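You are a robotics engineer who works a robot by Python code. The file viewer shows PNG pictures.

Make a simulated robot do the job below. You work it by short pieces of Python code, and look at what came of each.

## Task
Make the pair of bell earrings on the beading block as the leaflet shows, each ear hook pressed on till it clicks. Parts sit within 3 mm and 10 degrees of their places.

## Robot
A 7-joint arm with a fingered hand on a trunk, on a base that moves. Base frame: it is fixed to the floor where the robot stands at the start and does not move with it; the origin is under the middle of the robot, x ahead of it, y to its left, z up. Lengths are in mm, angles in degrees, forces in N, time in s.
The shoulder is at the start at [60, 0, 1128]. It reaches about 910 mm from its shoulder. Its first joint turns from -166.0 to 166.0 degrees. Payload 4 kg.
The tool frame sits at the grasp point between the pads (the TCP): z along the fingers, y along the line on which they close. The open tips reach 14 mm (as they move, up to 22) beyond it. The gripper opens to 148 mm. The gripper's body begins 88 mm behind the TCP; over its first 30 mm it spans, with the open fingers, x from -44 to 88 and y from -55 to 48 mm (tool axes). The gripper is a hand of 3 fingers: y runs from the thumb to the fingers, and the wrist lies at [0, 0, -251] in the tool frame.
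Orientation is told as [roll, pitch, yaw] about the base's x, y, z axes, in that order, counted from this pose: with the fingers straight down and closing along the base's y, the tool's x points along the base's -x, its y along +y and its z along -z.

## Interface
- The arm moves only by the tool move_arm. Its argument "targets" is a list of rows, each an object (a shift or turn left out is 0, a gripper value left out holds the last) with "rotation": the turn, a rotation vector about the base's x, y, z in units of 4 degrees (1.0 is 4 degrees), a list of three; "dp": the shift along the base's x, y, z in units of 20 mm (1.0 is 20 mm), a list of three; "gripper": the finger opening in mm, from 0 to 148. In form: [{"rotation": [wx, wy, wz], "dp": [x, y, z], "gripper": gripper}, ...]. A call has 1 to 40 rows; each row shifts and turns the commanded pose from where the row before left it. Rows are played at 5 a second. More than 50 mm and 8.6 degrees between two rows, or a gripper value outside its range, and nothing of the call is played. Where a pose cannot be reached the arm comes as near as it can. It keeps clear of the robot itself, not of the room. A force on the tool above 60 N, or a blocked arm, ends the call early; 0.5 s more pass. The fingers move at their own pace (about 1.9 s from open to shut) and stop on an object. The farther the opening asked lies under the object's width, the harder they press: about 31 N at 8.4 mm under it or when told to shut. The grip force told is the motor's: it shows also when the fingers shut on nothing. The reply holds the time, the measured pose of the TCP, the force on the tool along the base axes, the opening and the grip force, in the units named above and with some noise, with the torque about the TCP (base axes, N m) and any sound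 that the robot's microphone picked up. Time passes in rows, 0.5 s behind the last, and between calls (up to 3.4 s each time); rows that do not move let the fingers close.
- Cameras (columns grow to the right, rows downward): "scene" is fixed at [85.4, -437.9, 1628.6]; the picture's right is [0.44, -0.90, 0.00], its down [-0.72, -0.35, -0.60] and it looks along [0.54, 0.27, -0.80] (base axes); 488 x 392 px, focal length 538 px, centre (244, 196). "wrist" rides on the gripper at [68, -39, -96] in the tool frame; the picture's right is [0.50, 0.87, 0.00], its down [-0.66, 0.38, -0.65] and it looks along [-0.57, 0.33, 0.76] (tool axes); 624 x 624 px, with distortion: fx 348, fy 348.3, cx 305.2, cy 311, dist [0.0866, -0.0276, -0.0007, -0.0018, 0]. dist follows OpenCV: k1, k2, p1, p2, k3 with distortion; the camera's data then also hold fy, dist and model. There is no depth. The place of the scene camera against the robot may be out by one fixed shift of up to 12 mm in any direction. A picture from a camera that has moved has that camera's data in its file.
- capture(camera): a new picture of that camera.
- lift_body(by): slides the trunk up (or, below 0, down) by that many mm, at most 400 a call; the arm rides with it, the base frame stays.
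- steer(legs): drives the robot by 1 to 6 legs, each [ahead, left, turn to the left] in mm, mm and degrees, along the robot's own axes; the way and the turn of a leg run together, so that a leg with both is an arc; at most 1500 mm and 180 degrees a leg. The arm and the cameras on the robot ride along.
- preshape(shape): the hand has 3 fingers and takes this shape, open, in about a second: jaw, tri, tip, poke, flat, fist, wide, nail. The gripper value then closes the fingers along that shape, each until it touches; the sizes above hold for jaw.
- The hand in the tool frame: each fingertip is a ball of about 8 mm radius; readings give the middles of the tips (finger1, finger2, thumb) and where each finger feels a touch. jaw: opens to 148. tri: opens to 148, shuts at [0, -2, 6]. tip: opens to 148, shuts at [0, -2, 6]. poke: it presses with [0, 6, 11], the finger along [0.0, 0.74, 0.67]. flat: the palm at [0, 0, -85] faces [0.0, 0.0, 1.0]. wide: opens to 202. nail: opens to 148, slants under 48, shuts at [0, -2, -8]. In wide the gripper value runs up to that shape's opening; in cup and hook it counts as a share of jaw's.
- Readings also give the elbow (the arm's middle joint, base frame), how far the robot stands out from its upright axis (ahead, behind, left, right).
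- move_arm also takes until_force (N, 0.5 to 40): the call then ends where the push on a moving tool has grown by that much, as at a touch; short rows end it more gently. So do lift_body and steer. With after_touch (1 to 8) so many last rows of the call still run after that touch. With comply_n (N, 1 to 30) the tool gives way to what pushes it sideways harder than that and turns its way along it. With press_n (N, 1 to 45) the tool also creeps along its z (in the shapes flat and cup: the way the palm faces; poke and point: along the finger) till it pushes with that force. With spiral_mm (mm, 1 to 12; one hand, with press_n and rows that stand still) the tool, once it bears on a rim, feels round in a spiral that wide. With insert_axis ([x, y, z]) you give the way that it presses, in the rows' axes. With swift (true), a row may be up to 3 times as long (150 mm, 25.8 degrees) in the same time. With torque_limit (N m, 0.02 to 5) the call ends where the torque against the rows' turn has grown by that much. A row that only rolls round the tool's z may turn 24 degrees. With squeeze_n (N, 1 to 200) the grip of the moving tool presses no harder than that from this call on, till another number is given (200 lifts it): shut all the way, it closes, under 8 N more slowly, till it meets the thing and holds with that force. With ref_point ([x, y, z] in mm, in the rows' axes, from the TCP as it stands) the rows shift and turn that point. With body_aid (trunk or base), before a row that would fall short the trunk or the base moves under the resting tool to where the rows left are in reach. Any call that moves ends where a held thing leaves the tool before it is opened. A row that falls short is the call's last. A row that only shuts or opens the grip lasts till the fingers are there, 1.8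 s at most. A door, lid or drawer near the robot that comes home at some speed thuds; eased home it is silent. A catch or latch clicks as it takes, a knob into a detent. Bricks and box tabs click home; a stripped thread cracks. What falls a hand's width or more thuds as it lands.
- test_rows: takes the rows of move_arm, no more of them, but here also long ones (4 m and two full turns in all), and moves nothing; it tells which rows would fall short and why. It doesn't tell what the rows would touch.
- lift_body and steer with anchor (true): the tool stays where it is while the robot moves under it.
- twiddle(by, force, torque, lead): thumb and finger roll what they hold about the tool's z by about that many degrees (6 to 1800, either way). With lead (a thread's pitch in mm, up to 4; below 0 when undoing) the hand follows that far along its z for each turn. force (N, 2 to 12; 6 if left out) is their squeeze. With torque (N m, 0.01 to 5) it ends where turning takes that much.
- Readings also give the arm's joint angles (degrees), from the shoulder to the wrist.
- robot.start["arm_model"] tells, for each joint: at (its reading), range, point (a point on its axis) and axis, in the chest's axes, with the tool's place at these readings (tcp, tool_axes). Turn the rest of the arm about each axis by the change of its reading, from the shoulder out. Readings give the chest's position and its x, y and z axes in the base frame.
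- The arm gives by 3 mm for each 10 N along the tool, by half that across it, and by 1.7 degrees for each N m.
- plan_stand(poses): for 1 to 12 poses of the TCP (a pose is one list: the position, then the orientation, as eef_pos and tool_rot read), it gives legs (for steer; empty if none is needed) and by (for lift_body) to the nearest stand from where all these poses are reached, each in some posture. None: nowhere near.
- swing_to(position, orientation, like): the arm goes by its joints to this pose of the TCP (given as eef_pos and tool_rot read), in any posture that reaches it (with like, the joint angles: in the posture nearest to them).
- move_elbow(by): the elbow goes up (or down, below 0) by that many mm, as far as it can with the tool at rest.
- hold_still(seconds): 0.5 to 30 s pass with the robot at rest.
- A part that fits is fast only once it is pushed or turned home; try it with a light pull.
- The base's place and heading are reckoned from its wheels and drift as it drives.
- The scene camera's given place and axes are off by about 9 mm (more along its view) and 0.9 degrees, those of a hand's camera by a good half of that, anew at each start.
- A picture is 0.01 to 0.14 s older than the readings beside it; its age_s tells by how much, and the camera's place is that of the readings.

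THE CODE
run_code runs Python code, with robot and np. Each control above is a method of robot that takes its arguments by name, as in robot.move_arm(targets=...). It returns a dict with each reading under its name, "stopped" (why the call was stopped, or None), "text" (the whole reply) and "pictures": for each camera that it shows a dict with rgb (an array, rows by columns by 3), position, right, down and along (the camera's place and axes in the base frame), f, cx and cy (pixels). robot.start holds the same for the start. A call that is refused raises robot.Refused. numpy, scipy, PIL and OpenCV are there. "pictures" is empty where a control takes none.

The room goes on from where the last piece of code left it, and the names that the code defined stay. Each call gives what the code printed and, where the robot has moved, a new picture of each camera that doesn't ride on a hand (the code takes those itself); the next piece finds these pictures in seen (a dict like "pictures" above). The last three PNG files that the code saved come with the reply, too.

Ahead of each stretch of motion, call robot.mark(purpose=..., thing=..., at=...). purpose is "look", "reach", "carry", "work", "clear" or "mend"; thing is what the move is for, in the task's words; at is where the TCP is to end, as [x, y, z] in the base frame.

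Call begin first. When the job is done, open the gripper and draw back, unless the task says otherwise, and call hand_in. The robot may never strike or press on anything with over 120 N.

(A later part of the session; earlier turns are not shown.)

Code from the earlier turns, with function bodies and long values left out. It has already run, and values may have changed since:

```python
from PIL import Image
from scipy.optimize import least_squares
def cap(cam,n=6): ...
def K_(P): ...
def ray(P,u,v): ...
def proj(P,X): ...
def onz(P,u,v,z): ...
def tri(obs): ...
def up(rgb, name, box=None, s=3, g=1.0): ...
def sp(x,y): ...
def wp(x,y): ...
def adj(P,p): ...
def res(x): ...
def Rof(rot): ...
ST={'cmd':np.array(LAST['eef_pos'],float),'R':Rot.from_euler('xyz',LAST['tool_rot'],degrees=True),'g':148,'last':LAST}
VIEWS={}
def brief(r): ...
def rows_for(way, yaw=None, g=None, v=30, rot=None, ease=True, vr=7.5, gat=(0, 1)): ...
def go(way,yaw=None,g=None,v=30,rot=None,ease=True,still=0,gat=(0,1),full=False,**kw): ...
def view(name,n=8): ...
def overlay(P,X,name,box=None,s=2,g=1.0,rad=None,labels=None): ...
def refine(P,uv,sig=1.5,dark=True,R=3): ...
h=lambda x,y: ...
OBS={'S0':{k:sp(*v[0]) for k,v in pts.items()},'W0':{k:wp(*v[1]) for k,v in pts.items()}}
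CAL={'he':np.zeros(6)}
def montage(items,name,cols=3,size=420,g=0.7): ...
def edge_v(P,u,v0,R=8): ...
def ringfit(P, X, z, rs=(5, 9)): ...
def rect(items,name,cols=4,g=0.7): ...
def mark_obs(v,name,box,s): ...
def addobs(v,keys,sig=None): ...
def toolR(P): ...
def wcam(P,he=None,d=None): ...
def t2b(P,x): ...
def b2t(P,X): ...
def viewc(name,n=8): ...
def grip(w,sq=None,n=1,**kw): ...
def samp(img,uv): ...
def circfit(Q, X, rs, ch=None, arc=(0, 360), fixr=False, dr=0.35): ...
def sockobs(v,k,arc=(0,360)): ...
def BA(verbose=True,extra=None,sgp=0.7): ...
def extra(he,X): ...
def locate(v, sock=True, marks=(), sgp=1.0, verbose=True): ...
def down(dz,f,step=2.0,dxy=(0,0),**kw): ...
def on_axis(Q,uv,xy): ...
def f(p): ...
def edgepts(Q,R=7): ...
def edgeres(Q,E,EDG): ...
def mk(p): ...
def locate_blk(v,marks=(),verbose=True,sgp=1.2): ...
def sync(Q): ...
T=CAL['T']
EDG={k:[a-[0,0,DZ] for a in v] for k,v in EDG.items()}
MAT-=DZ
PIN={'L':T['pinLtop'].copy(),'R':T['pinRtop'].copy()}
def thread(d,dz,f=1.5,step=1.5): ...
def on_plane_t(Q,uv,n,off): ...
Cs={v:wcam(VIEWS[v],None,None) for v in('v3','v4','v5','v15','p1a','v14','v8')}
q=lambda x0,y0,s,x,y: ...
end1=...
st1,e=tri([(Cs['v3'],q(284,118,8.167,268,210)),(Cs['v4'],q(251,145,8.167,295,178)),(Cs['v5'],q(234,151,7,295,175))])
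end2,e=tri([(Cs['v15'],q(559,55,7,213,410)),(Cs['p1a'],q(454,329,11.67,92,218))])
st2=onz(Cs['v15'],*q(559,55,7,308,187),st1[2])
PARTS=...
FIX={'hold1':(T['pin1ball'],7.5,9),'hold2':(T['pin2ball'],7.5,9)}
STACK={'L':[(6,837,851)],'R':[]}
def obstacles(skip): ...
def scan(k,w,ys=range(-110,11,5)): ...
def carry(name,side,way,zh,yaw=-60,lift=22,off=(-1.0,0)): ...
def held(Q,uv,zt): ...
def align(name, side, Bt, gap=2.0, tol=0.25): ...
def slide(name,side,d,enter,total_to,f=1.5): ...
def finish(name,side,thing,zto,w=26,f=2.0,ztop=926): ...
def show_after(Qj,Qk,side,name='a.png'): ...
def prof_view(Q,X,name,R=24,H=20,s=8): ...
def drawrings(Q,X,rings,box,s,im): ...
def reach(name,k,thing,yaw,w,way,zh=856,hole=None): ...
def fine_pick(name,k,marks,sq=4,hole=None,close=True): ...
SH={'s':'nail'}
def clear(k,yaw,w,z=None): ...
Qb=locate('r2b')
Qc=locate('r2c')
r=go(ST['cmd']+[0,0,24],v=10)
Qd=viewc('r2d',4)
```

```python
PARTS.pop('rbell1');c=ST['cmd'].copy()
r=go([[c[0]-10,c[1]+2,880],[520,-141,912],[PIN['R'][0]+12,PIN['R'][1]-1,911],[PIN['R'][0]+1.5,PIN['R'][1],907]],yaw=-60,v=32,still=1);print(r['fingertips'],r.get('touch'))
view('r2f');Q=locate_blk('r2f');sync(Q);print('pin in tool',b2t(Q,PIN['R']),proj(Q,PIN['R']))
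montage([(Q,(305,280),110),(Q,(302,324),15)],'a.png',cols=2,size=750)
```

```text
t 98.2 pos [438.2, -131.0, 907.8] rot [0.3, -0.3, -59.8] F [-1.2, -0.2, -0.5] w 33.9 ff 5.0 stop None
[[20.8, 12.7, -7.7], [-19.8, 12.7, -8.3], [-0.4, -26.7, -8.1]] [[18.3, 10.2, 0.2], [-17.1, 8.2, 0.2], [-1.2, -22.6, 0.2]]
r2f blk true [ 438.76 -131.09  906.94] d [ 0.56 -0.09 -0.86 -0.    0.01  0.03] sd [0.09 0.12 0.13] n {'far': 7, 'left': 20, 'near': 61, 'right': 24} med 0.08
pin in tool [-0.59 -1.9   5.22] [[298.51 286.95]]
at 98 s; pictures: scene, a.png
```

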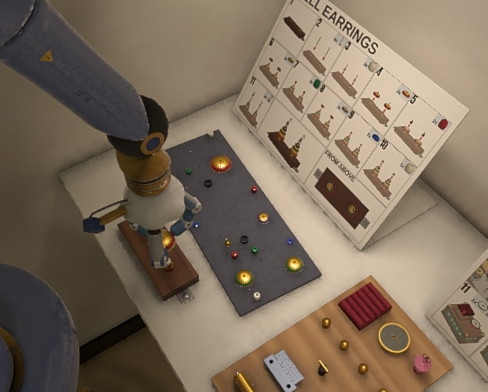

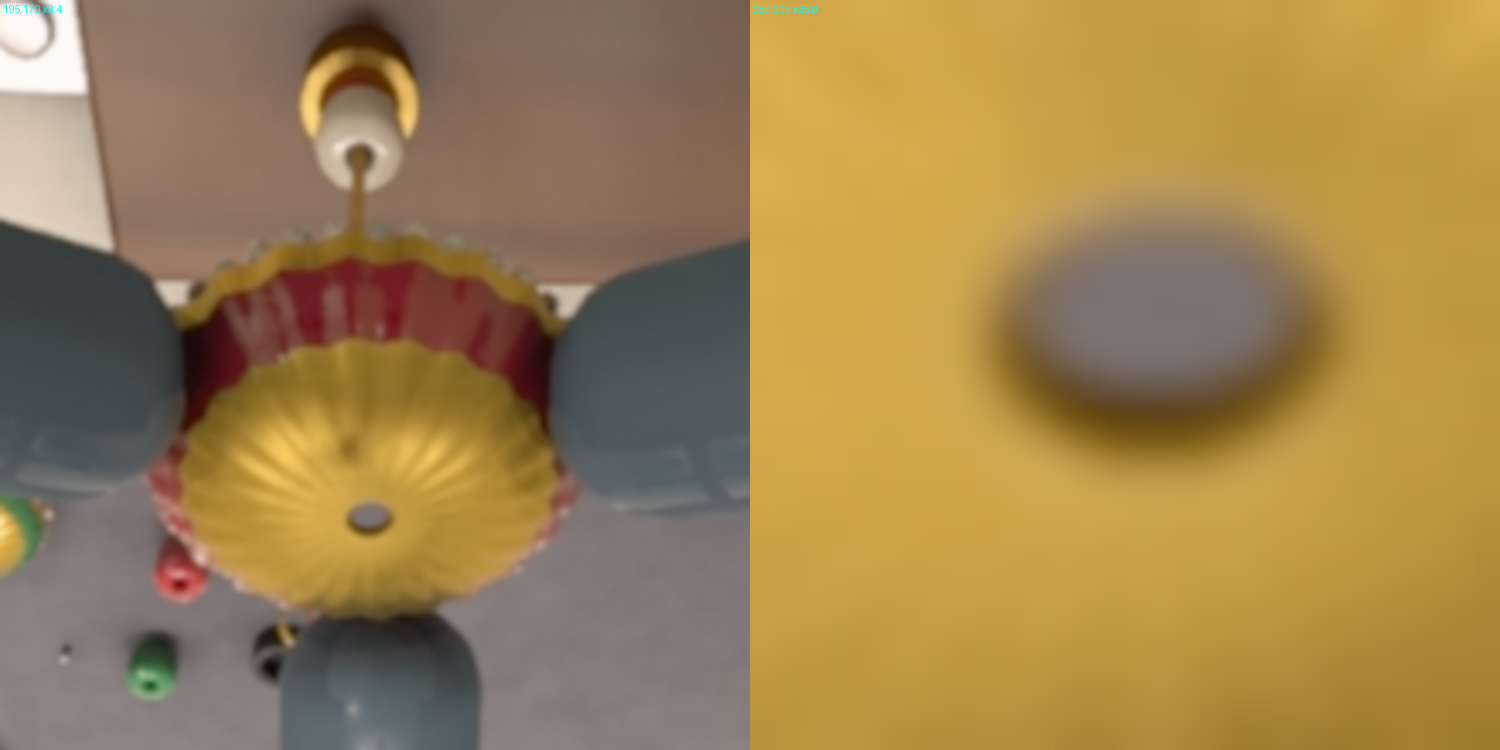

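```python
Bt=held(Q,(302.9,321.7),-15.2);print(Bt)
Q,d=align('r2f','R',Bt,gap=3.5)
print(proj(Q,PIN['R']))
montage([(Q,(305,280),110),(Q,(302,324),15)],'a.png',cols=2,size=750)
```

```text
[  2.83  -2.18 -15.2 ]
shift [  2.07  -2.87 -16.9 ]
t 99.2 pos [440.8, -136.3, 889.2] rot [0.0, -0.2, -59.9] F [0.1, 0.0, 0.3] w 33.9 ff 5.1 stop None
r2fx blk true [ 440.49 -134.49  889.36] d [-0.31  1.81  0.16  0.01 -0.01 -0.04] sd [0.08 0.11 0.15] n {'far': 0, 'left': 11, 'near': 56, 'right': 21} med 0.07
rest [ 0.27  0.52 -2.83] [[20.8, 12.7, -7.7], [-19.8, 12.7, -8.3], [-0.4, -26.7, -8.1]]
[[304.92 315.01]]
at 99 s; pictures: scene, a.png
```

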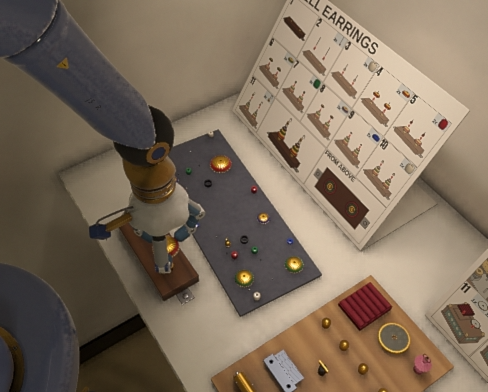

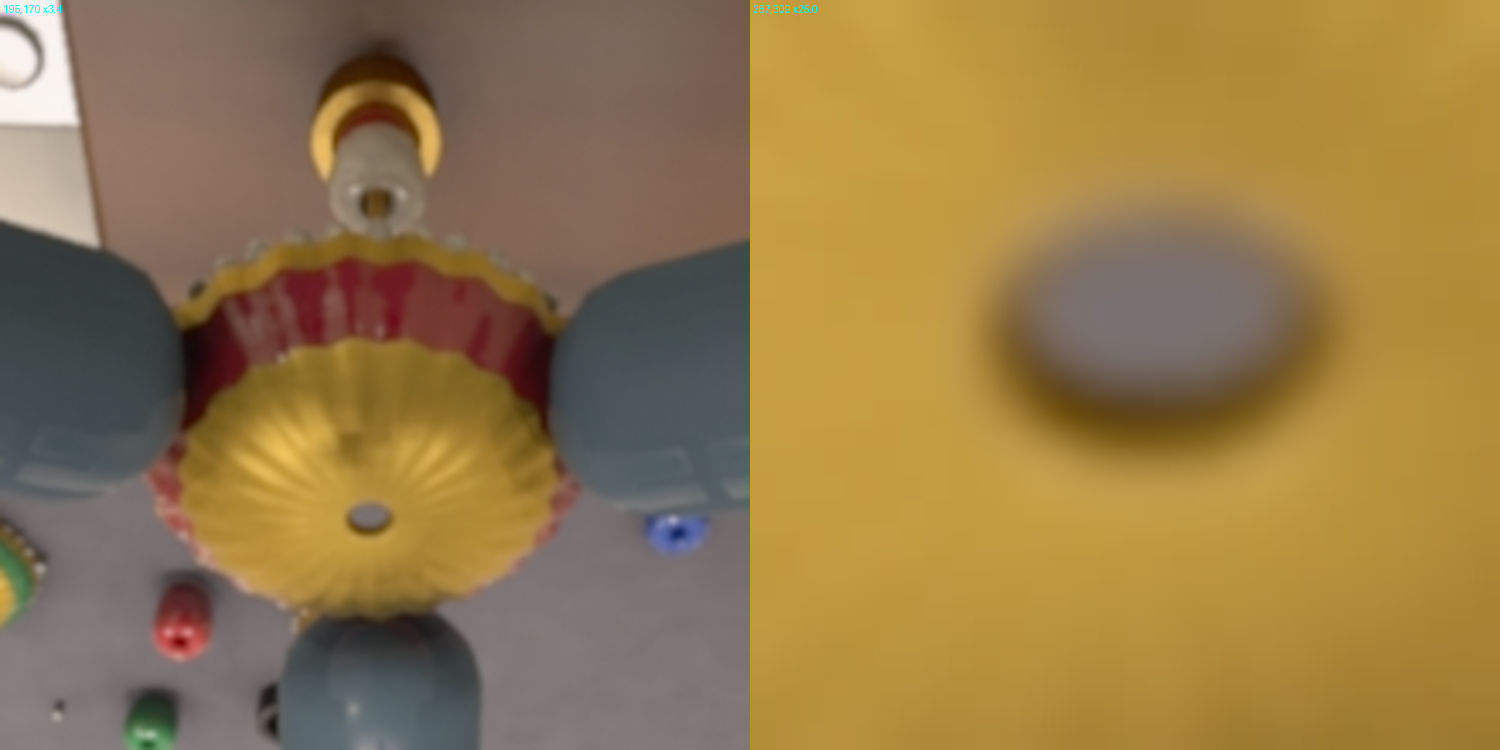

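```python
r,Q=slide('r2','R',d*0.85,7.5,None)
print(proj(Q,PIN['R']))
montage([(Q,(305,280),110),(Q,(302,324),21)],'a.png',cols=2,size=750)
```

```text
t 100.7 pos [442.0, -133.5, 883.4] rot [0.0, -0.2, -59.9] F [-0.4, -0.4, -0.5] w 33.9 ff 4.6 stop None [[20.8, 12.7, -7.7], [-19.8, 12.7, -8.3], [-0.4, -26.7, -8.1]] [[18.6, 10.1, 0.7], [-17.1, 8.6, 0.0], [-1.3, -21.8, 0.1]] []
r2h blk true [ 441.05 -134.1   882.84] d [-0.95 -0.6  -0.56 -0.01  0.    0.01] sd [0.07 0.11 0.14] n {'far': 0, 'left': 10, 'near': 50, 'right': 19} med 0.10
pin in tool [  3.07  -2.37 -18.89]
[[302.74 329.97]]
at 101 s; pictures: scene, a.png
```

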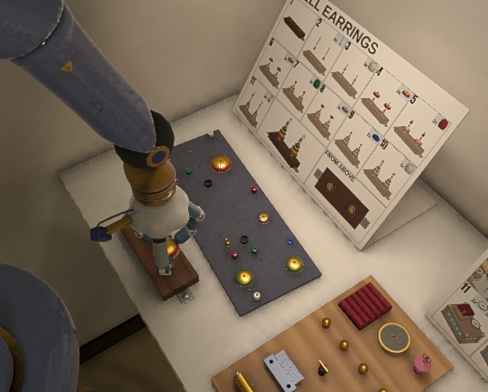

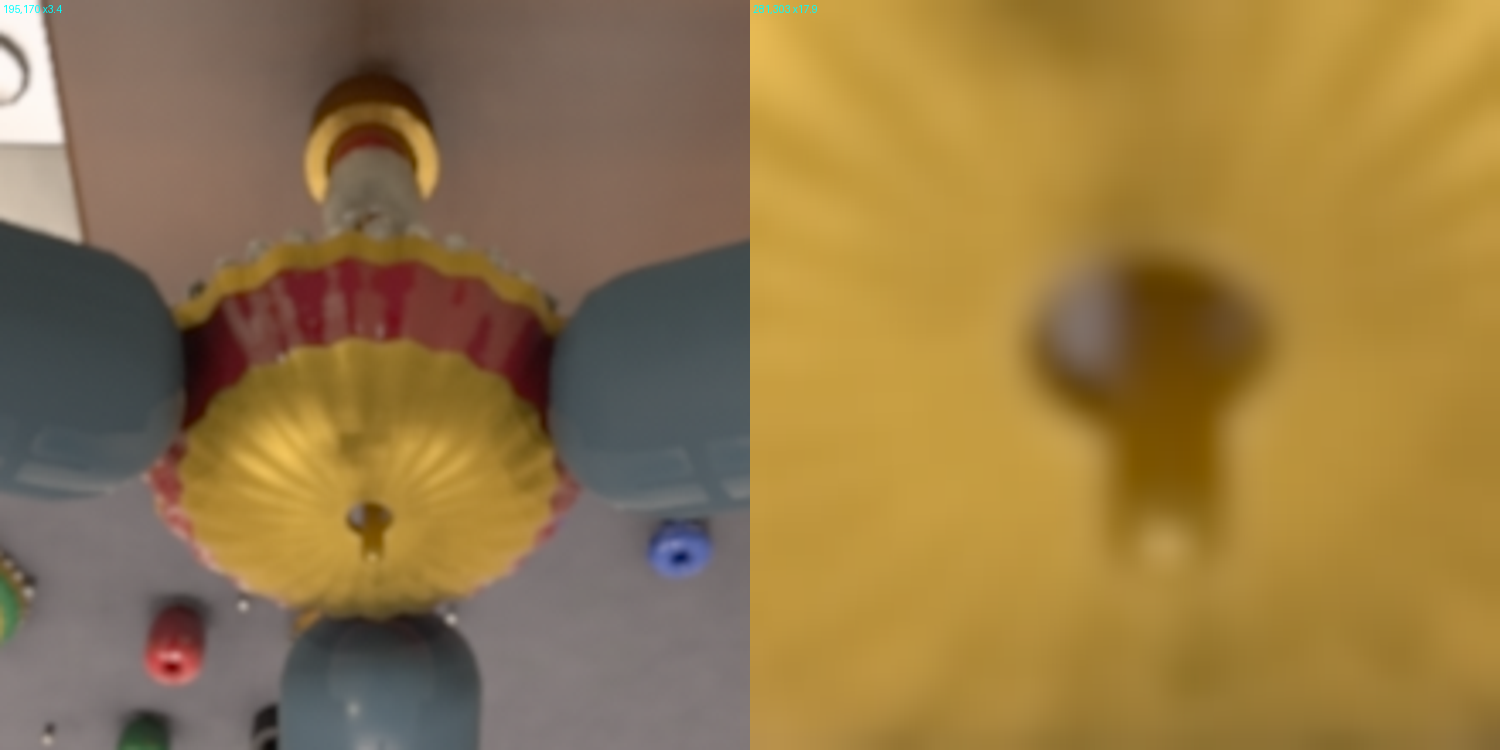

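```python
def finish(name,side,thing,zto,w=26,f=2.0,ztop=926,dxy=(0,0)):
    dz=ST['cmd'][2]-zto
    if dz>0.5:
        r=thread(dxy,dz,f,4.75)
        if r['stopped'] and r['eef_pos'][2]>zto+5: print('STOPPED EARLY');view(name+'i');return None,None
    view(name+'i',4)
    robot.mark(purpose='clear',thing=thing,at=[float(PIN[side][0]),float(PIN[side][1]),ztop])
    r=grip(w)
    view(name+'j');Qj=locate_blk(name+'j');sync(Qj)
    r=go([PIN[side][0],PIN[side][1],ztop],v=30)
    view(name+'k');Qk=locate_blk(name+'k');sync(Qk)
    return Qj,Qk
def show_after(Qj,Qk,side,name='a.png'):
    overlay(Qj,[PIN[side]],'_1.png',(175,200,435,520),2.6,0.7);overlay(Qk,[PIN[side]],'_2.png',(225,130,385,310),4.6,0.7)
    a,b=Image.open('_1.png'),Image.open('_2.png');M=Image.new('RGB',(a.width+b.width,max(a.height,b.height)));M.paste(a,(0,0));M.paste(b,(a.width,0));M.save(name)
    import os;os.remove('_1.png');os.remove('_2.png')
Qj,Qk=finish('r2','R','large red bell',835.5,w=53,ztop=914)
if Qj: show_after(Qj,Qk,'R')
```

```text
t 103.4 pos [440.3, -134.1, 838.4] rot [0.0, -0.2, -59.9] F [0.5, 0.2, 0.1] w 34.4 ff 4.9 stop stopped in row 10: the force on the tool chan [[20.8, 12.7, -7.7], [-19.8, 12.7, -8.3], [0.4, -28.0, -8.5]] [[18.2, 9.7, 1.2], [-17.1, 7.2, 0.3], [-0.3, -23.5, -0.4]] []
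t 104.9 pos [440.4, -134.1, 838.5] rot [0.0, -0.2, -59.9] F [-0.5, -0.6, -0.4] w 52.2 ff 0.1 stop None [[29.6, 16.7, -5.4], [-29.7, 17.1, -5.6], [0.2, -32.7, -6.1]] []
r2j blk true [ 440.84 -133.95  838.45] d [ 0.44  0.15 -0.05 -0.01 -0.   -0.  ] sd [0.04 0.1  0.13] n {'far': 42, 'left': 0, 'near': 32, 'right': 14} med 0.08
t 106.2 pos [437.5, -132.9, 915.4] rot [0.1, -0.3, -59.9] F [0.0, 0.6, -0.1] w 52.9 ff 0.1 stop None
r2k blk true [ 437.19 -132.39  915.34] d [-0.31  0.51 -0.06  0.03  0.   -0.03] sd [0.1  0.13 0.13] n {'far': 33, 'left': 13, 'near': 58, 'right': 26} med 0.08
at 106 s; pictures: scene, a.png
```

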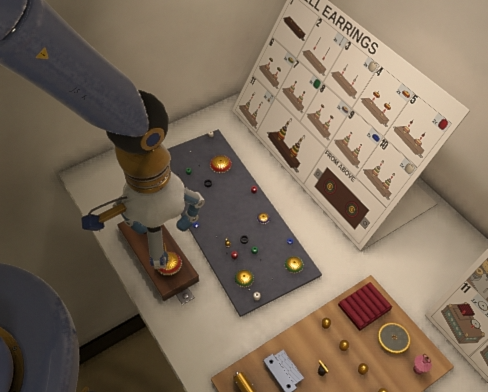

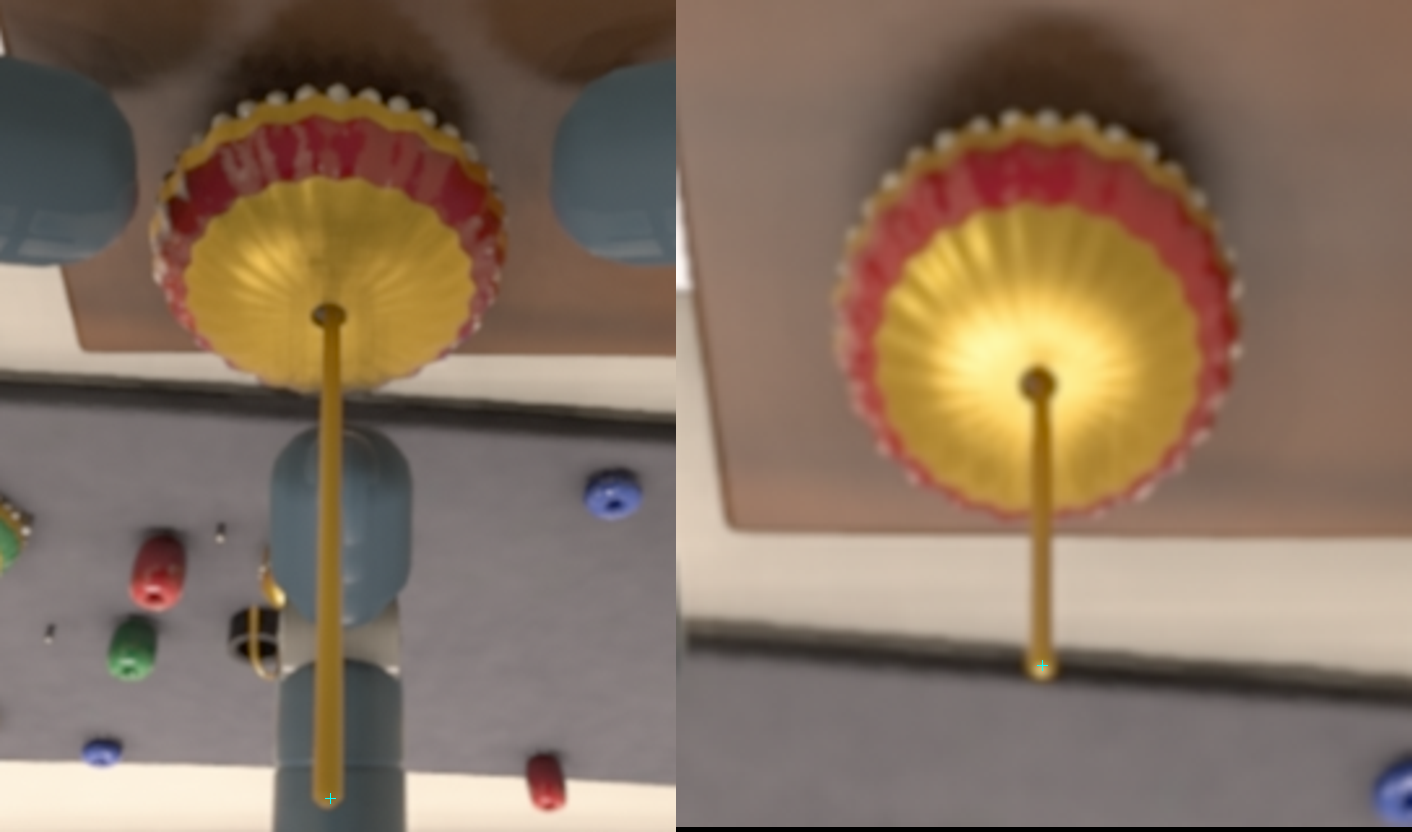

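```python
def stack_top(Qj,side,uv): return on_axis(Qj,uv,PIN[side][:2])
print(stack_top(Qj,'R',(175+329/2.6-.5,200+315/2.6-.5)))
STACK['R'].append((21.5,836,854))
scan('rbell2',53,range(-90,1,10))
T['rbell2']=T['rbell2b']
def reach(name,k,thing,yaw,w,way,zh=845):
    X=PARTS[k][0];robot.mark(purpose='reach',thing=thing,at=[float(X[0]),float(X[1]),811 if SH['s']=='nail' else 823.5])
    r=go(way+[[X[0],X[1],zh+20],[X[0],X[1],zh]],yaw=yaw,g=w,v=32,still=1)
    return viewc(name+'a')
Q=reach('r3','rbell2','large red bell',-45,53,[[520,-122,915],[640,-105,890]],zh=843)
overlay(Q,[T[k] for k in('rbell2','bbell1','bbell2','pearl4','green2c','red2c')],'a.png',None,2,0.8)
```

```text
[ 437.19 -132.98  853.27]
rbell2 53 [(-90, -5.0, 'hold2'), (-80, -3.5, 'hold2'), (-70, 2.3, 'hold2'), (-60, 9.6, 'hold2'), (-50, 17.4, 'hold2'), (-40, 11.5, 'green2'), (-30, 2.8, 'green2'), (-20, -2.6, 'green2'), (-10, -2.1, 'green2'), (0, 4.1, 'green2')]
t 109.1 pos [688.5, -100.3, 842.6] rot [0.2, 0.0, -45.0] F [1.2, 0.2, -0.1] w 52.9 ff 0.0 stop None
at 109 s; pictures: scene, a.png
```

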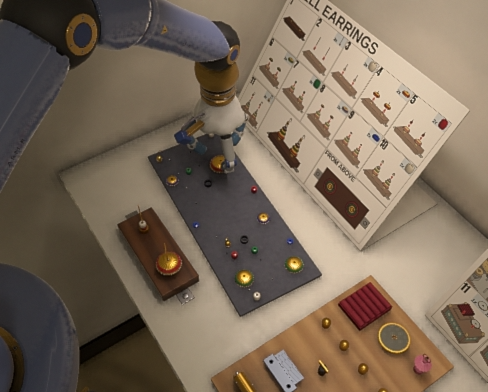

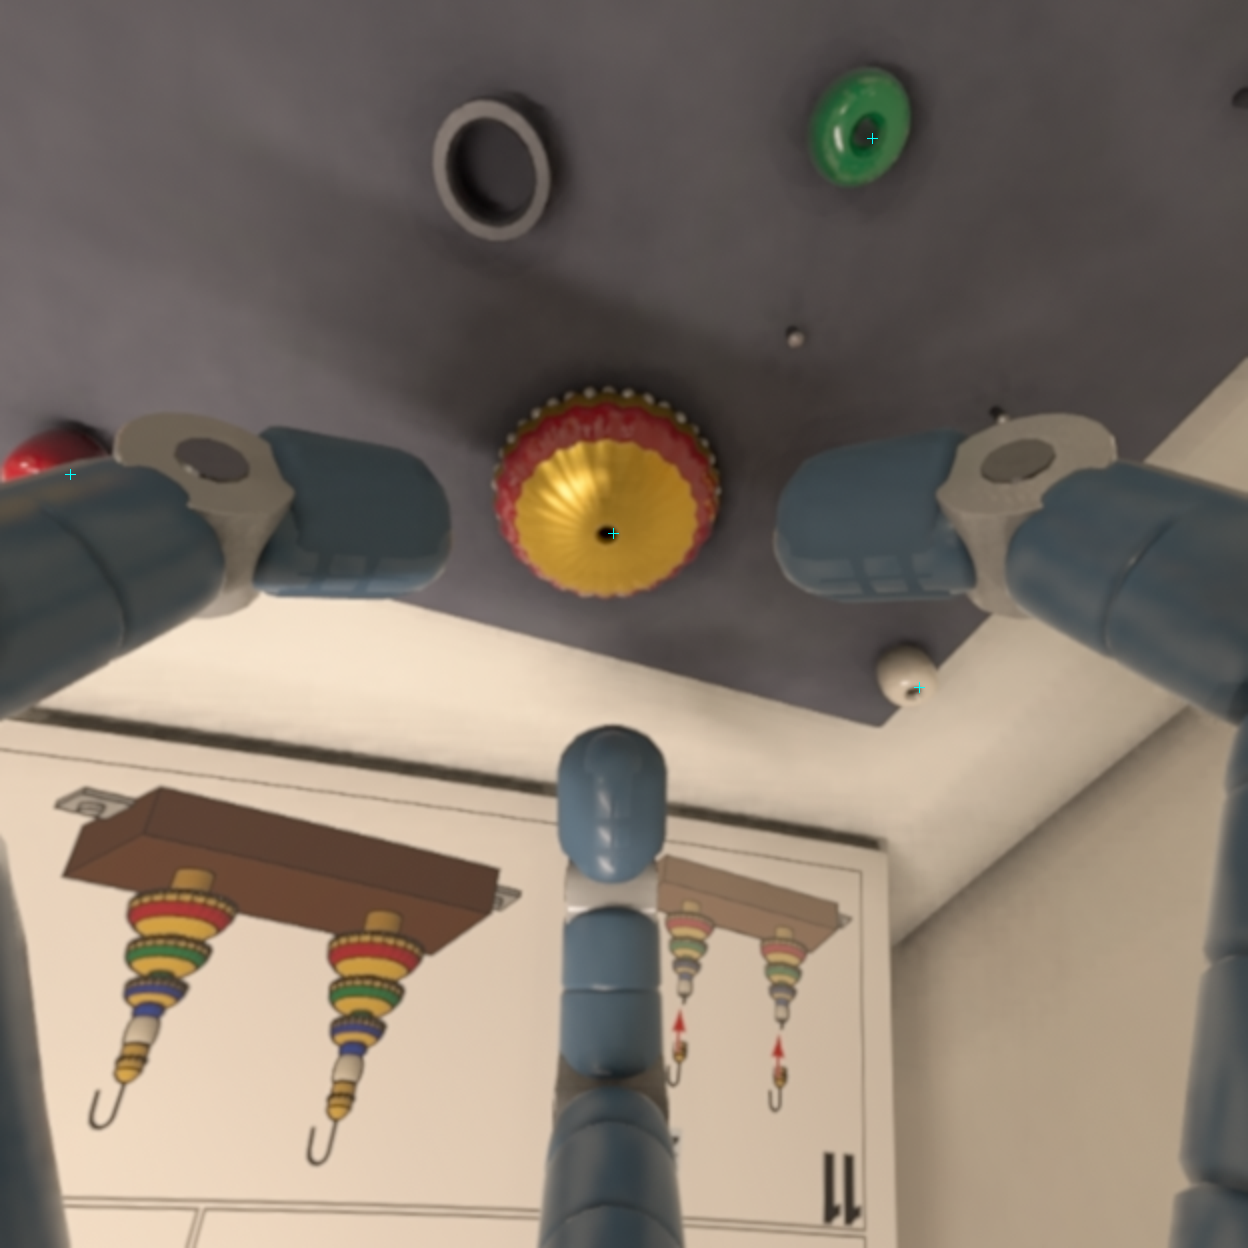

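```python
def nail_pick(name,k,marks,sq=5,hole=None,uv=None,z0=816.5):
    hk=hole or k
    addobs(name+'a',marks+[hk])
    if uv is not None: OBS[name+'a'][hk]=uv
    Q=locate(name+'a');sync(Q)
    X=onz(Q,*OBS[name+'a'][hk],T[hk][2]);print('part at',X,'moved',X-T[hk])
    if np.linalg.norm((X-T[hk])[:2])>2: print('CHECK');return None
    r=go([[X[0],X[1],z0+12],[X[0],X[1],z0]],v=13)
    r=down(9,2.0,1.5)
    view(name+'b');addobs(name+'b',marks+[hk]);Q=locate(name+'b');sync(Q);print('in tool',b2t(Q,X))
    r=robot.move_arm(targets=[{'dp':[0,0,0]},{'gripper':0}]+[{'dp':[0,0,0]}]*6,press_n=3,squeeze_n=sq);ST['last']=r;ST['g']=0
    print(brief(r),r['fingertips'],r.get('touch'))
    view(name+'c',4);ST['cmd'][2]-=1.3
    return Q
Qb=nail_pick('r3','rbell2',['pearl4'])
robot.mark(purpose='carry',thing='large red bell',at=[483,-54.9,838])
r=go(ST['cmd']+[0,0,24],v=10);print(r['fingertips'],r.get('touch'))
Qd=viewc('r3d',4)
montage([(Qb,(305,300),85),(Qd,(305,300),85)],'a.png',cols=2,size=765)
```

```text
r3a d [ 0.13  1.31 -0.07 -0.01  0.02  0.05] true [688.63 -98.99 842.53] true-cmd [ 0.73  0.28 -0.47] {'pearl4': 2.0, 'rbell2': 0.4}
part at [687.76 -99.19 825.81] moved [-0.15  0.08  0.  ]
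t 110.2 pos [687.3, -100.3, 816.8] rot [0.2, 0.0, -45.0] F [-1.0, -0.6, -0.1] w 52.9 ff 0.2 stop None
t 111.7 pos [688.5, -100.4, 812.1] rot [0.2, -0.1, -45.0] F [-0.2, -1.3, 0.7] w 52.9 ff 0.1 stop stopped in row 5: the force on the tool changed by as
['fingertips: [[29.6, 16.7, -5.4], [-29.7, 17.1, -5.6], [0.0, -33.7, -5.3]]', 'touch: [-, -, [0.4, -31.5, 4.0]]']
r3b d [-0.3   0.49  0.05 -0.02  0.02  0.05] true [688.2  -99.91 812.15] true-cmd [ 0.44 -0.72  0.05] {'pearl4': 2.2, 'rbell2': 0.4}
in tool [  0.81   0.25 -13.66]
t 114.5 pos [688.5, -100.4, 812.0] rot [0.4, -0.1, -45.0] F [-0.4, 0.4, 3.0] w 33.5 ff 4.9 stop None [[21.3, 12.4, -8.0], [-20.9, 11.6, -6.8], [0.5, -27.8, -8.2]] [[16.7, 9.0, 0.5], [-18.2, 6.9, 1.2], [-0.8, -22.9, -0.4]]
t 115.7 pos [687.9, -99.9, 834.0] rot [0.4, 0.0, -45.0] F [0.1, 0.5, -0.2] w 33.2 ff 5.1 stop None
[[21.3, 12.4, -8.0], [-20.9, 11.6, -6.8], [0.5, -27.8, -8.2]] [[16.9, 9.5, -0.2], [-17.1, 6.8, 0.6], [-1.1, -22.9, -0.3]]
at 116 s; pictures: scene, a.png
```

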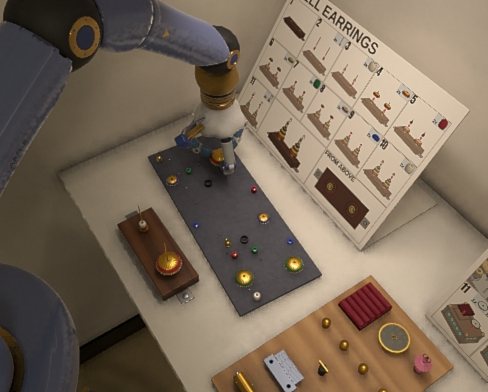

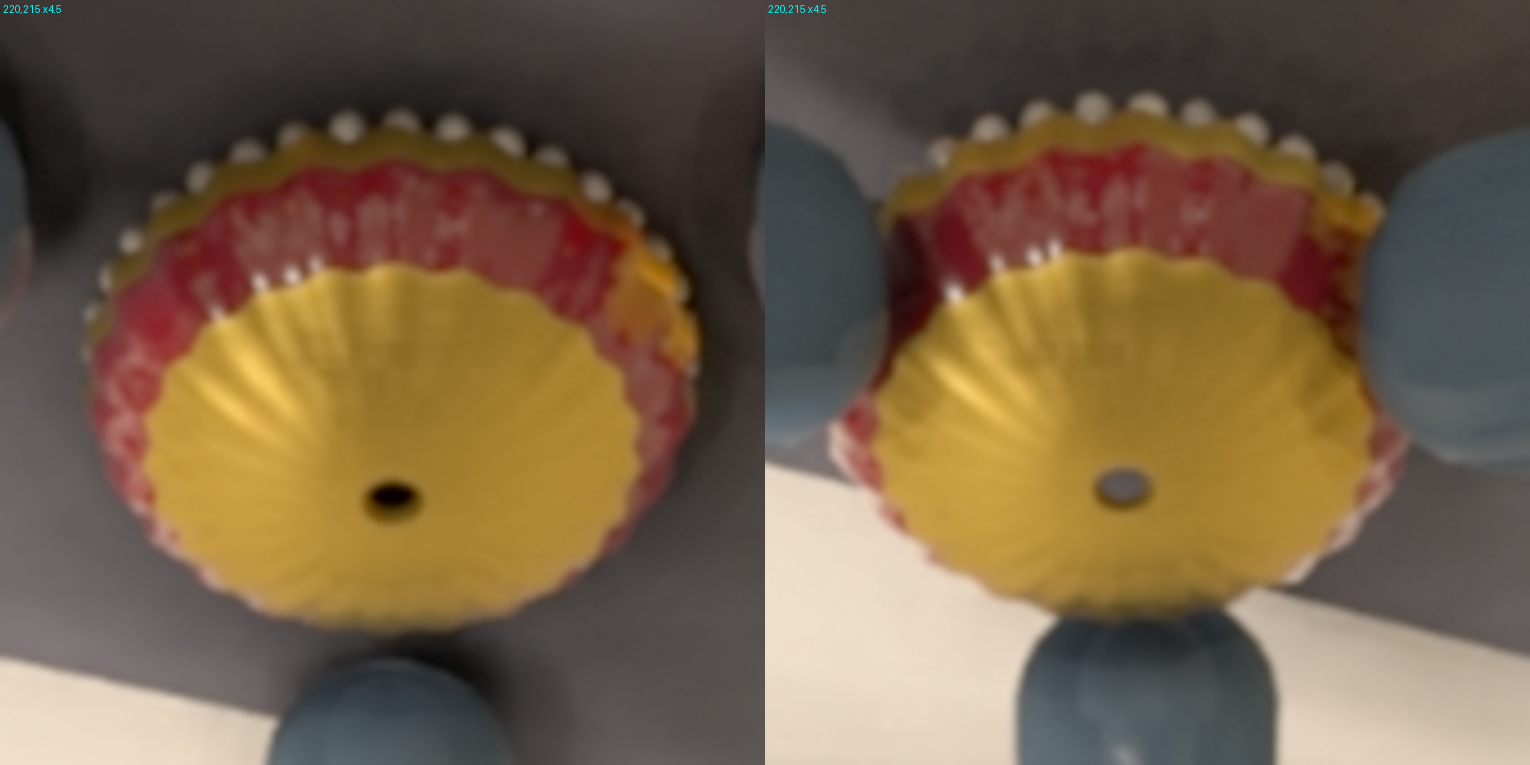

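```python
_lb=locate_blk
def locate_blk(v,marks=(),verbose=True,sgp=1.0):
    P=VIEWS[v];d=np.zeros(6);pc=P.get('cmd')
    for it in range(2):
        Q=wcam(P,None,d);E=edgepts(Q,7 if it==0 else 3)
        ks=[k for k in marks if k in OBS.get(v,{})]
        def f(d):
            Q=wcam(P,None,d);r=[edgeres(Q,E,EDG)/0.8,d/np.array([sgp]*3+[.06]*3)]
            if pc is not None:r.append((Q['eef']-pc)/np.array([.9,.9,.6]))
            if ks:r.append(((proj(Q,[CAL['T'][k] for k in ks])-np.array([OBS[v][k] for k in ks]))/0.3).ravel())
            return np.concatenate(r)
        o=least_squares(f,d,loss='soft_l1');d=o.x
    Q=wcam(P,None,d);rr=edgeres(Q,E,EDG)
    if verbose:print(v,'blk true',Q['eef'],'-cmd',Q['eef']-pc if pc is not None else None,'n',{k:sum(1 for a,_ in E if a==k) for k in EDG},'med %.2f'%np.median(np.abs(rr)))
    return Q
_view=view
def view(name,n=8):
    P=_view(name,n);P['cmd']=ST['cmd'].copy();return P
def over(name,side,way,zh,yaw=-60,off=(0,0)):
    p=PIN[side][:2]+np.array(off);w=np.array(way[-1][:2]);u=(w-p)/np.linalg.norm(w-p)
    r=go(way+[[*(p+u*12),zh+3],[*p,zh]],yaw=yaw,v=32,still=1);print(r['fingertips'],r.get('touch'))
    view(name+'f');Q=locate_blk(name+'f');sync(Q);print('pin in tool',b2t(Q,PIN[side]),proj(Q,PIN[side]));return Q
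PARTS.pop('rbell2');c=ST['cmd'].copy()
Q=over('r3','L',[[c[0]-25,c[1]+5,875],[570,-75,912]],907,off=(3.5,-1))
montage([(Q,(305,280),110),(Q,(300,322),15)],'a.png',cols=2,size=750)
```

```text
t 118.2 pos [483.6, -56.5, 906.0] rot [0.0, 0.0, -60.1] F [-0.2, 0.2, -0.4] w 33.2 ff 5.2 stop None
[[21.3, 12.4, -8.0], [-20.9, 11.6, -6.8], [0.5, -27.8, -8.2]] [[17.3, 9.8, 0.0], [-18.2, 6.6, 1.0], [-0.6, -23.5, 0.4]]
r3f blk true [485.57 -55.98 905.75] -cmd [-0.93 -0.12 -1.25] n {'far': 9, 'left': 24, 'near': 64, 'right': 15} med 0.18
pin in tool [ 2.26 -1.66  4.03] [[303.4  283.44]]
at 118 s; pictures: scene, a.png
```

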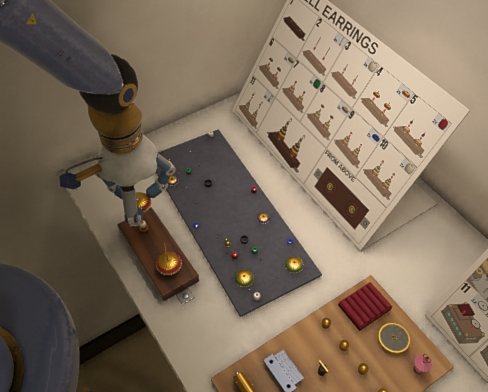

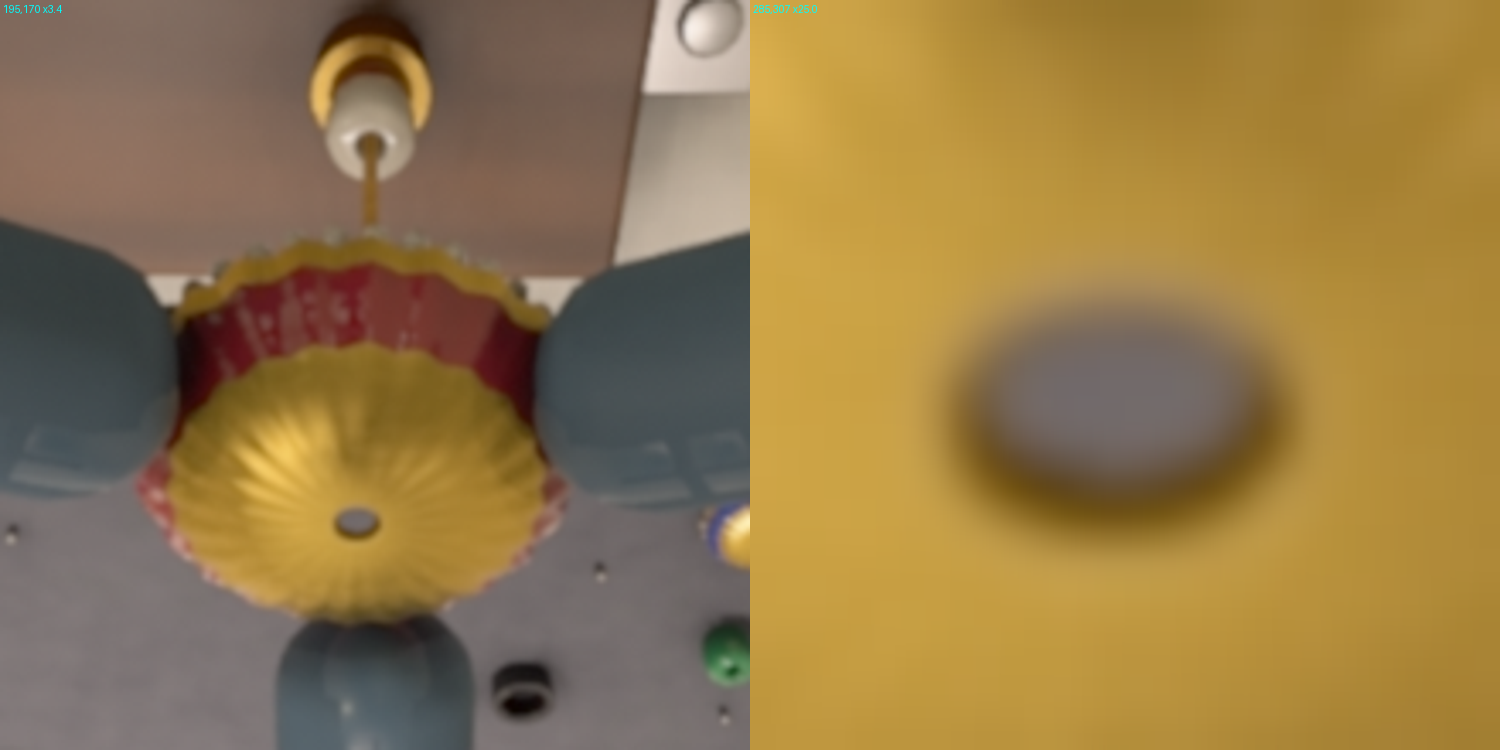

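```python
Bt=held(Q,(299.3,323.1),-14.7);print(Bt)
def align(name,side,Bt,gap=2.0):
    Q=locate_blk(name,verbose=False);sync(Q)
    d=PIN[side]+[0,0,gap]-t2b(Q,Bt);print('shift',d)
    r=go(ST['cmd']+d,v=10,still=1)
    view(name+'x');Q=locate_blk(name+'x');sync(Q);d=PIN[side]-t2b(Q,Bt);print('rest',d,r['fingertips']);return Q,d
Qx,d=align('r3f','L',Bt,gap=3.5)
if np.linalg.norm(d[:2])<1.3:
    r,Q=slide('r3','L',d*0.85,7.5,None);print(proj(Q,PIN['L']))
    montage([(Q,(305,280),110),(Q,(300,324),21)],'a.png',cols=2,size=750)
```

```text
[  1.43  -2.57 -14.7 ]
shift [  0.36   1.16 -15.24]
t 119.0 pos [486.2, -54.9, 891.4] rot [0.0, -0.1, -60.0] F [0.5, 0.5, 0.9] w 33.2 ff 4.7 stop None
r3fx blk true [486.04 -54.27 891.29] -cmd [0.11 0.55 0.77] n {'far': 0, 'left': 20, 'near': 60, 'right': 6} med 0.14
rest [-0.12 -0.57 -4.28] [[21.3, 12.4, -8.0], [-20.9, 11.6, -6.8], [0.5, -27.8, -8.2]]
t 120.3 pos [486.1, -54.6, 884.0] rot [0.0, -0.1, -60.0] F [0.0, 0.1, 0.4] w 33.2 ff 5.1 stop None [[21.3, 12.4, -8.0], [-20.9, 11.6, -6.8], [0.5, -27.8, -8.2]] [[16.7, 9.4, -0.2], [-18.5, 7.4, 0.3], [-1.0, -22.8, 0.1]] []
r3h blk true [485.98 -54.53 884.32] -cmd [0.04 0.21 0.54] n {'far': 0, 'left': 18, 'near': 49, 'right': 2} med 0.22
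pin in tool [  1.19  -2.75 -17.39]
[[298.23 329.9 ]]
at 120 s; pictures: scene, a.png
```

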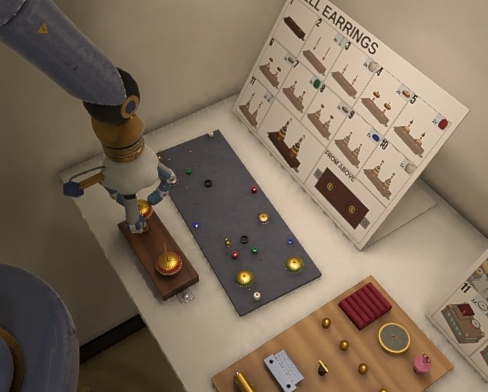

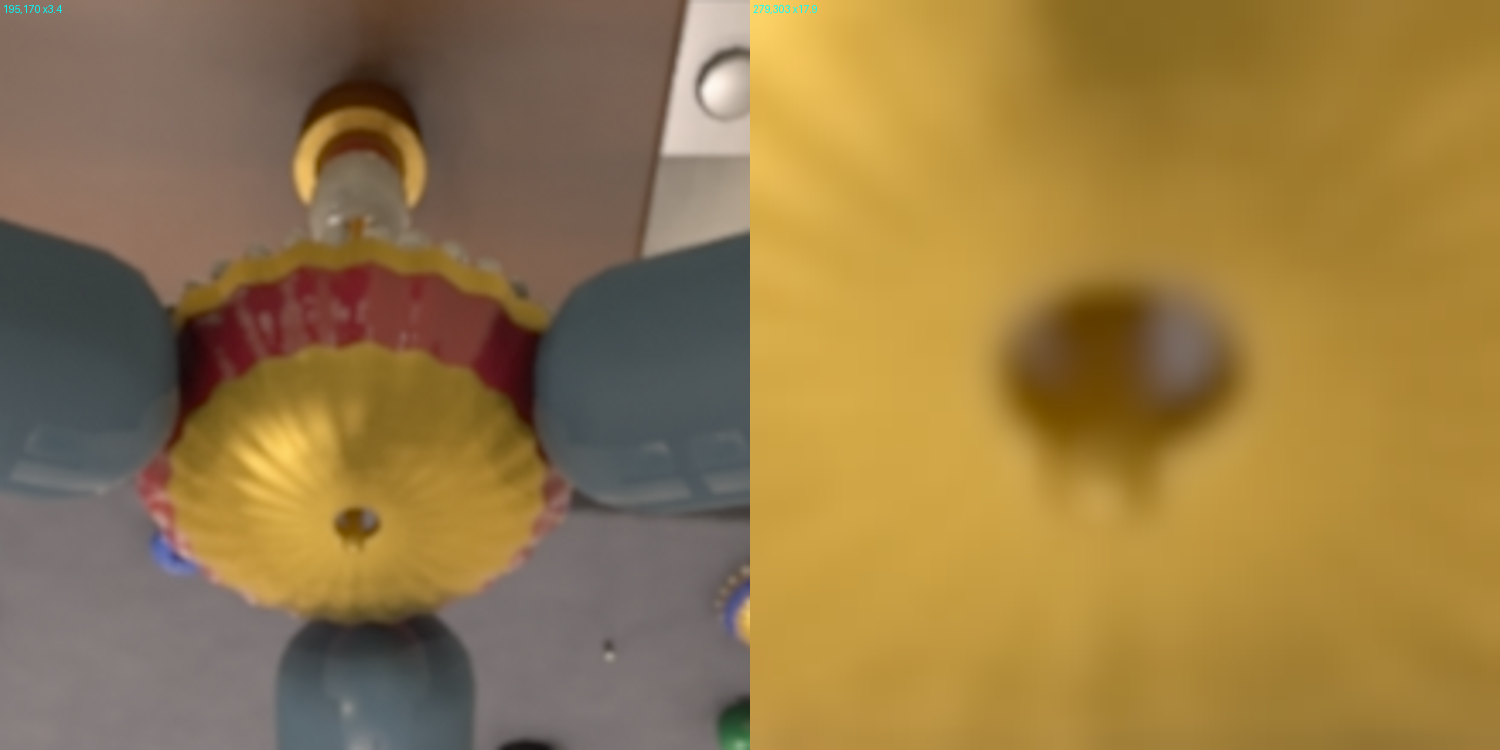

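```python
Qj,Qk=finish('r3','L','large red bell',837,w=53,ztop=914)
if Qj: show_after(Qj,Qk,'L')
STACK['L'].append((21.5,836,854))
def obstacles(skip):
    O=[]
    for k,(X,r,hh) in {**PARTS,**FIX}.items():
        if k==skip: continue
        if 'bell' in k: O+=[(k,X[:2],r,MAT,MAT+hh*.45),(k,X[:2],r*.82,MAT,MAT+hh*.8),(k,X[:2],r*.5,MAT,MAT+hh)]
        else: O.append((k,X[:2],r,MAT,MAT+hh))
    for k,a,b in(('hook1',st1,end1),('hook2',st2,end2)):
        if k in PARTS and k!=skip: O+=[(k+'w',(a+(b-a)*t)[:2],1,MAT,MAT+34) for t in(0,.5,1)]
    for k in 'LR': O+=[('pin'+k,PIN[k][:2],1.5,830,902)]+[('stack'+k,PIN[k][:2],r,a,b) for r,a,b in STACK[k]]
    return O
# better places for the beads, from close views
Cb={v:CAL['C'][v] for v in('r1a','r2b','r3a')};Cb['r2b']=locate('r2b',verbose=False)
Qr=locate_blk('r2j',verbose=False);Qv=Cs['v4']
for k,obs in {'red1':[(Qv,refine(Qv,h(445,388),3)),(Cb['r1a'],refine(Cb['r1a'],h(18,319),3)),(Qr,refine(Qr,(175+156/2.6-.5,200+597/2.6-.5),2))],
 'red2':[(Cb['r2b'],refine(Cb['r2b'],h(732,912),1.6)),(wcam(VIEWS['v3']),refine(VIEWS['v3'],h(857,652),1.8)),(locate_blk('v24',verbose=False),refine(VIEWS['v24'],h(540,901),1.2))],
 'green1':[(Cs['v3'],refine(Cs['v3'],h(476,425),2.2)),(Cb['r1a'],refine(Cb['r1a'],h(70,500),2.6)),(Cb['r2b'],refine(Cb['r2b'],h(46,794),2.4))],
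 'green2':[(Cs['v15'],refine(Cs['v15'],h(817,354),2.5)),(Cb['r1a'],refine(Cb['r1a'],h(1174,480),2.6)),(Cs['p1a'],refine(Cs['p1a'],h(664,650),2))],
 'blue2':[(Cb['r1a'],refine(Cb['r1a'],h(591,167),4)),(Cs['p1a'],refine(Cs['p1a'],h(189,92),4)),(locate('p2a',verbose=False),refine(VIEWS['p2a'],h(786,648),2))]}.items():
    X,e=tri(obs);print(k,X,e,PARTS[k][0]);T[k]=X;PARTS[k]=(X,6,PARTS[k][2])
for s in('nail','tip'):
    SH['s']=s;scan('red1',19,range(-110,11,5))
SH['s']='nail'
```

```text
t 123.1 pos [486.2, -56.1, 839.5] rot [0.0, -0.1, -60.0] F [0.5, 0.1, 0.9] w 33.8 ff 5.0 stop stopped in row 10: the force on the tool chang [[20.3, 10.6, -7.5], [-19.4, 11.8, -7.3], [0.5, -27.8, -8.2]] [[15.9, 9.0, 0.3], [-18.4, 7.2, -0.2], [-0.9, -22.5, -0.8]] []
t 124.3 pos [486.3, -56.1, 839.3] rot [0.0, -0.1, -60.0] F [0.3, 0.6, 0.1] w 51.5 ff 0.0 stop None [[29.2, 17.0, -4.7], [-30.5, 17.3, -4.4], [0.3, -33.4, -5.5]] []
r3j blk true [486.64 -55.19 837.74] -cmd [ 0.7  -0.44 -1.76] n {'far': 37, 'left': 13, 'near': 31, 'right': 0} med 0.11
t 125.5 pos [483.0, -54.2, 914.6] rot [0.3, -0.2, -60.0] F [0.2, -1.0, -0.5] w 51.5 ff 0.0 stop None
r3k blk true [482.39 -54.06 914.19] -cmd [-0.61  0.8   0.19] n {'far': 32, 'left': 24, 'near': 66, 'right': 15} med 0.16
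red1 [ 512.09 -218.39  824.62] [0.67, 1.23, 0.51] [ 512.53 -217.99  820.17]
red2 [ 654.38 -185.66  826.82] [1.39, 1.82, 0.67] [ 656.76 -186.36  820.17]
green1 [ 537.12 -244.9   822.48] [0.96, 0.25, 1.55] [ 537.69 -244.61  818.57]
green2 [641.42 -53.47 822.78] [0.68, 1.0, 0.97] [642.49 -52.51 818.57]
blue2 [ 539.39 -126.3   817.32] [0.86, 1.84, 0.47] [ 540.27 -126.12  816.49]
red1 19 [(-110, -9.3, 'hook1'), (-105, -10.0, 'hook1'), (-100, -10.0, 'hook1'), (-95, -10.0, 'hook1'), (-90, -10.0, 'hook1'), (-85, -10.0, 'hook1'), (-80, -7.9, 'hook1'), (-75, -7.5, 'green1'), (-70, -6.8, 'green1'), (-65, -5.5, 'green1'), (-60, -3.6, 'green1'), (-55, -4.6, 'gbell1'), (-50, -5.6, 'gbell1'), (-45, -6.0, 'gbell1'), (-40, -6.0, 'gbell1'), (-35, -5.5, 'gbell1'), (-30, -5.0, 'hold1'), (-25, -4.8, 'hold1'), (-20, -4.2, 'hold1'), (-15, -3.1, 'hold1'), (-10, -1.5, 'hold1'), (-5, -2.2, 'hook1'), (0, -4.6, 'hook1'), (5, -7.0, 'hook1'), (10, -9.3, 'hook1')]
red1 19 [(-110, -8.9, 'hook1'), (-105, -9.0, 'hook1'), (-100, -9.0, 'hook1'), (-95, -9.0, 'hook1'), (-90, -9.9, 'hook1w'), (-85, -9.0, 'hook1w'), (-80, -8.0, 'hook1'), (-75, -7.1, 'hook1w'), (-70, -5.8, 'hook1w'), (-65, -4.1, 'hook1w'), (-60, -2.3, 'hook1w'), (-55, -0.5, 'hook1w'), (-50, 0.5, 'gbell1'), (-45, 0.2, 'gbell1'), (-40, 0.3, 'gbell1'), (-35, 0.5, 'gbell1'), (-30, 1.1, 'gbell1'), (-25, 1.5, 'hold1'), (-20, 1.9, 'hold1'), (-15, 1.4, 'hook1'), (-10, -0.7, 'hook1'), (-5, -2.9, 'hook1'), (0, -5.1, 'hook1'), (5, -7.2, 'hook1'), (10, -8.9, 'hook1')]
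at 126 s; pictures: scene, a.png
```

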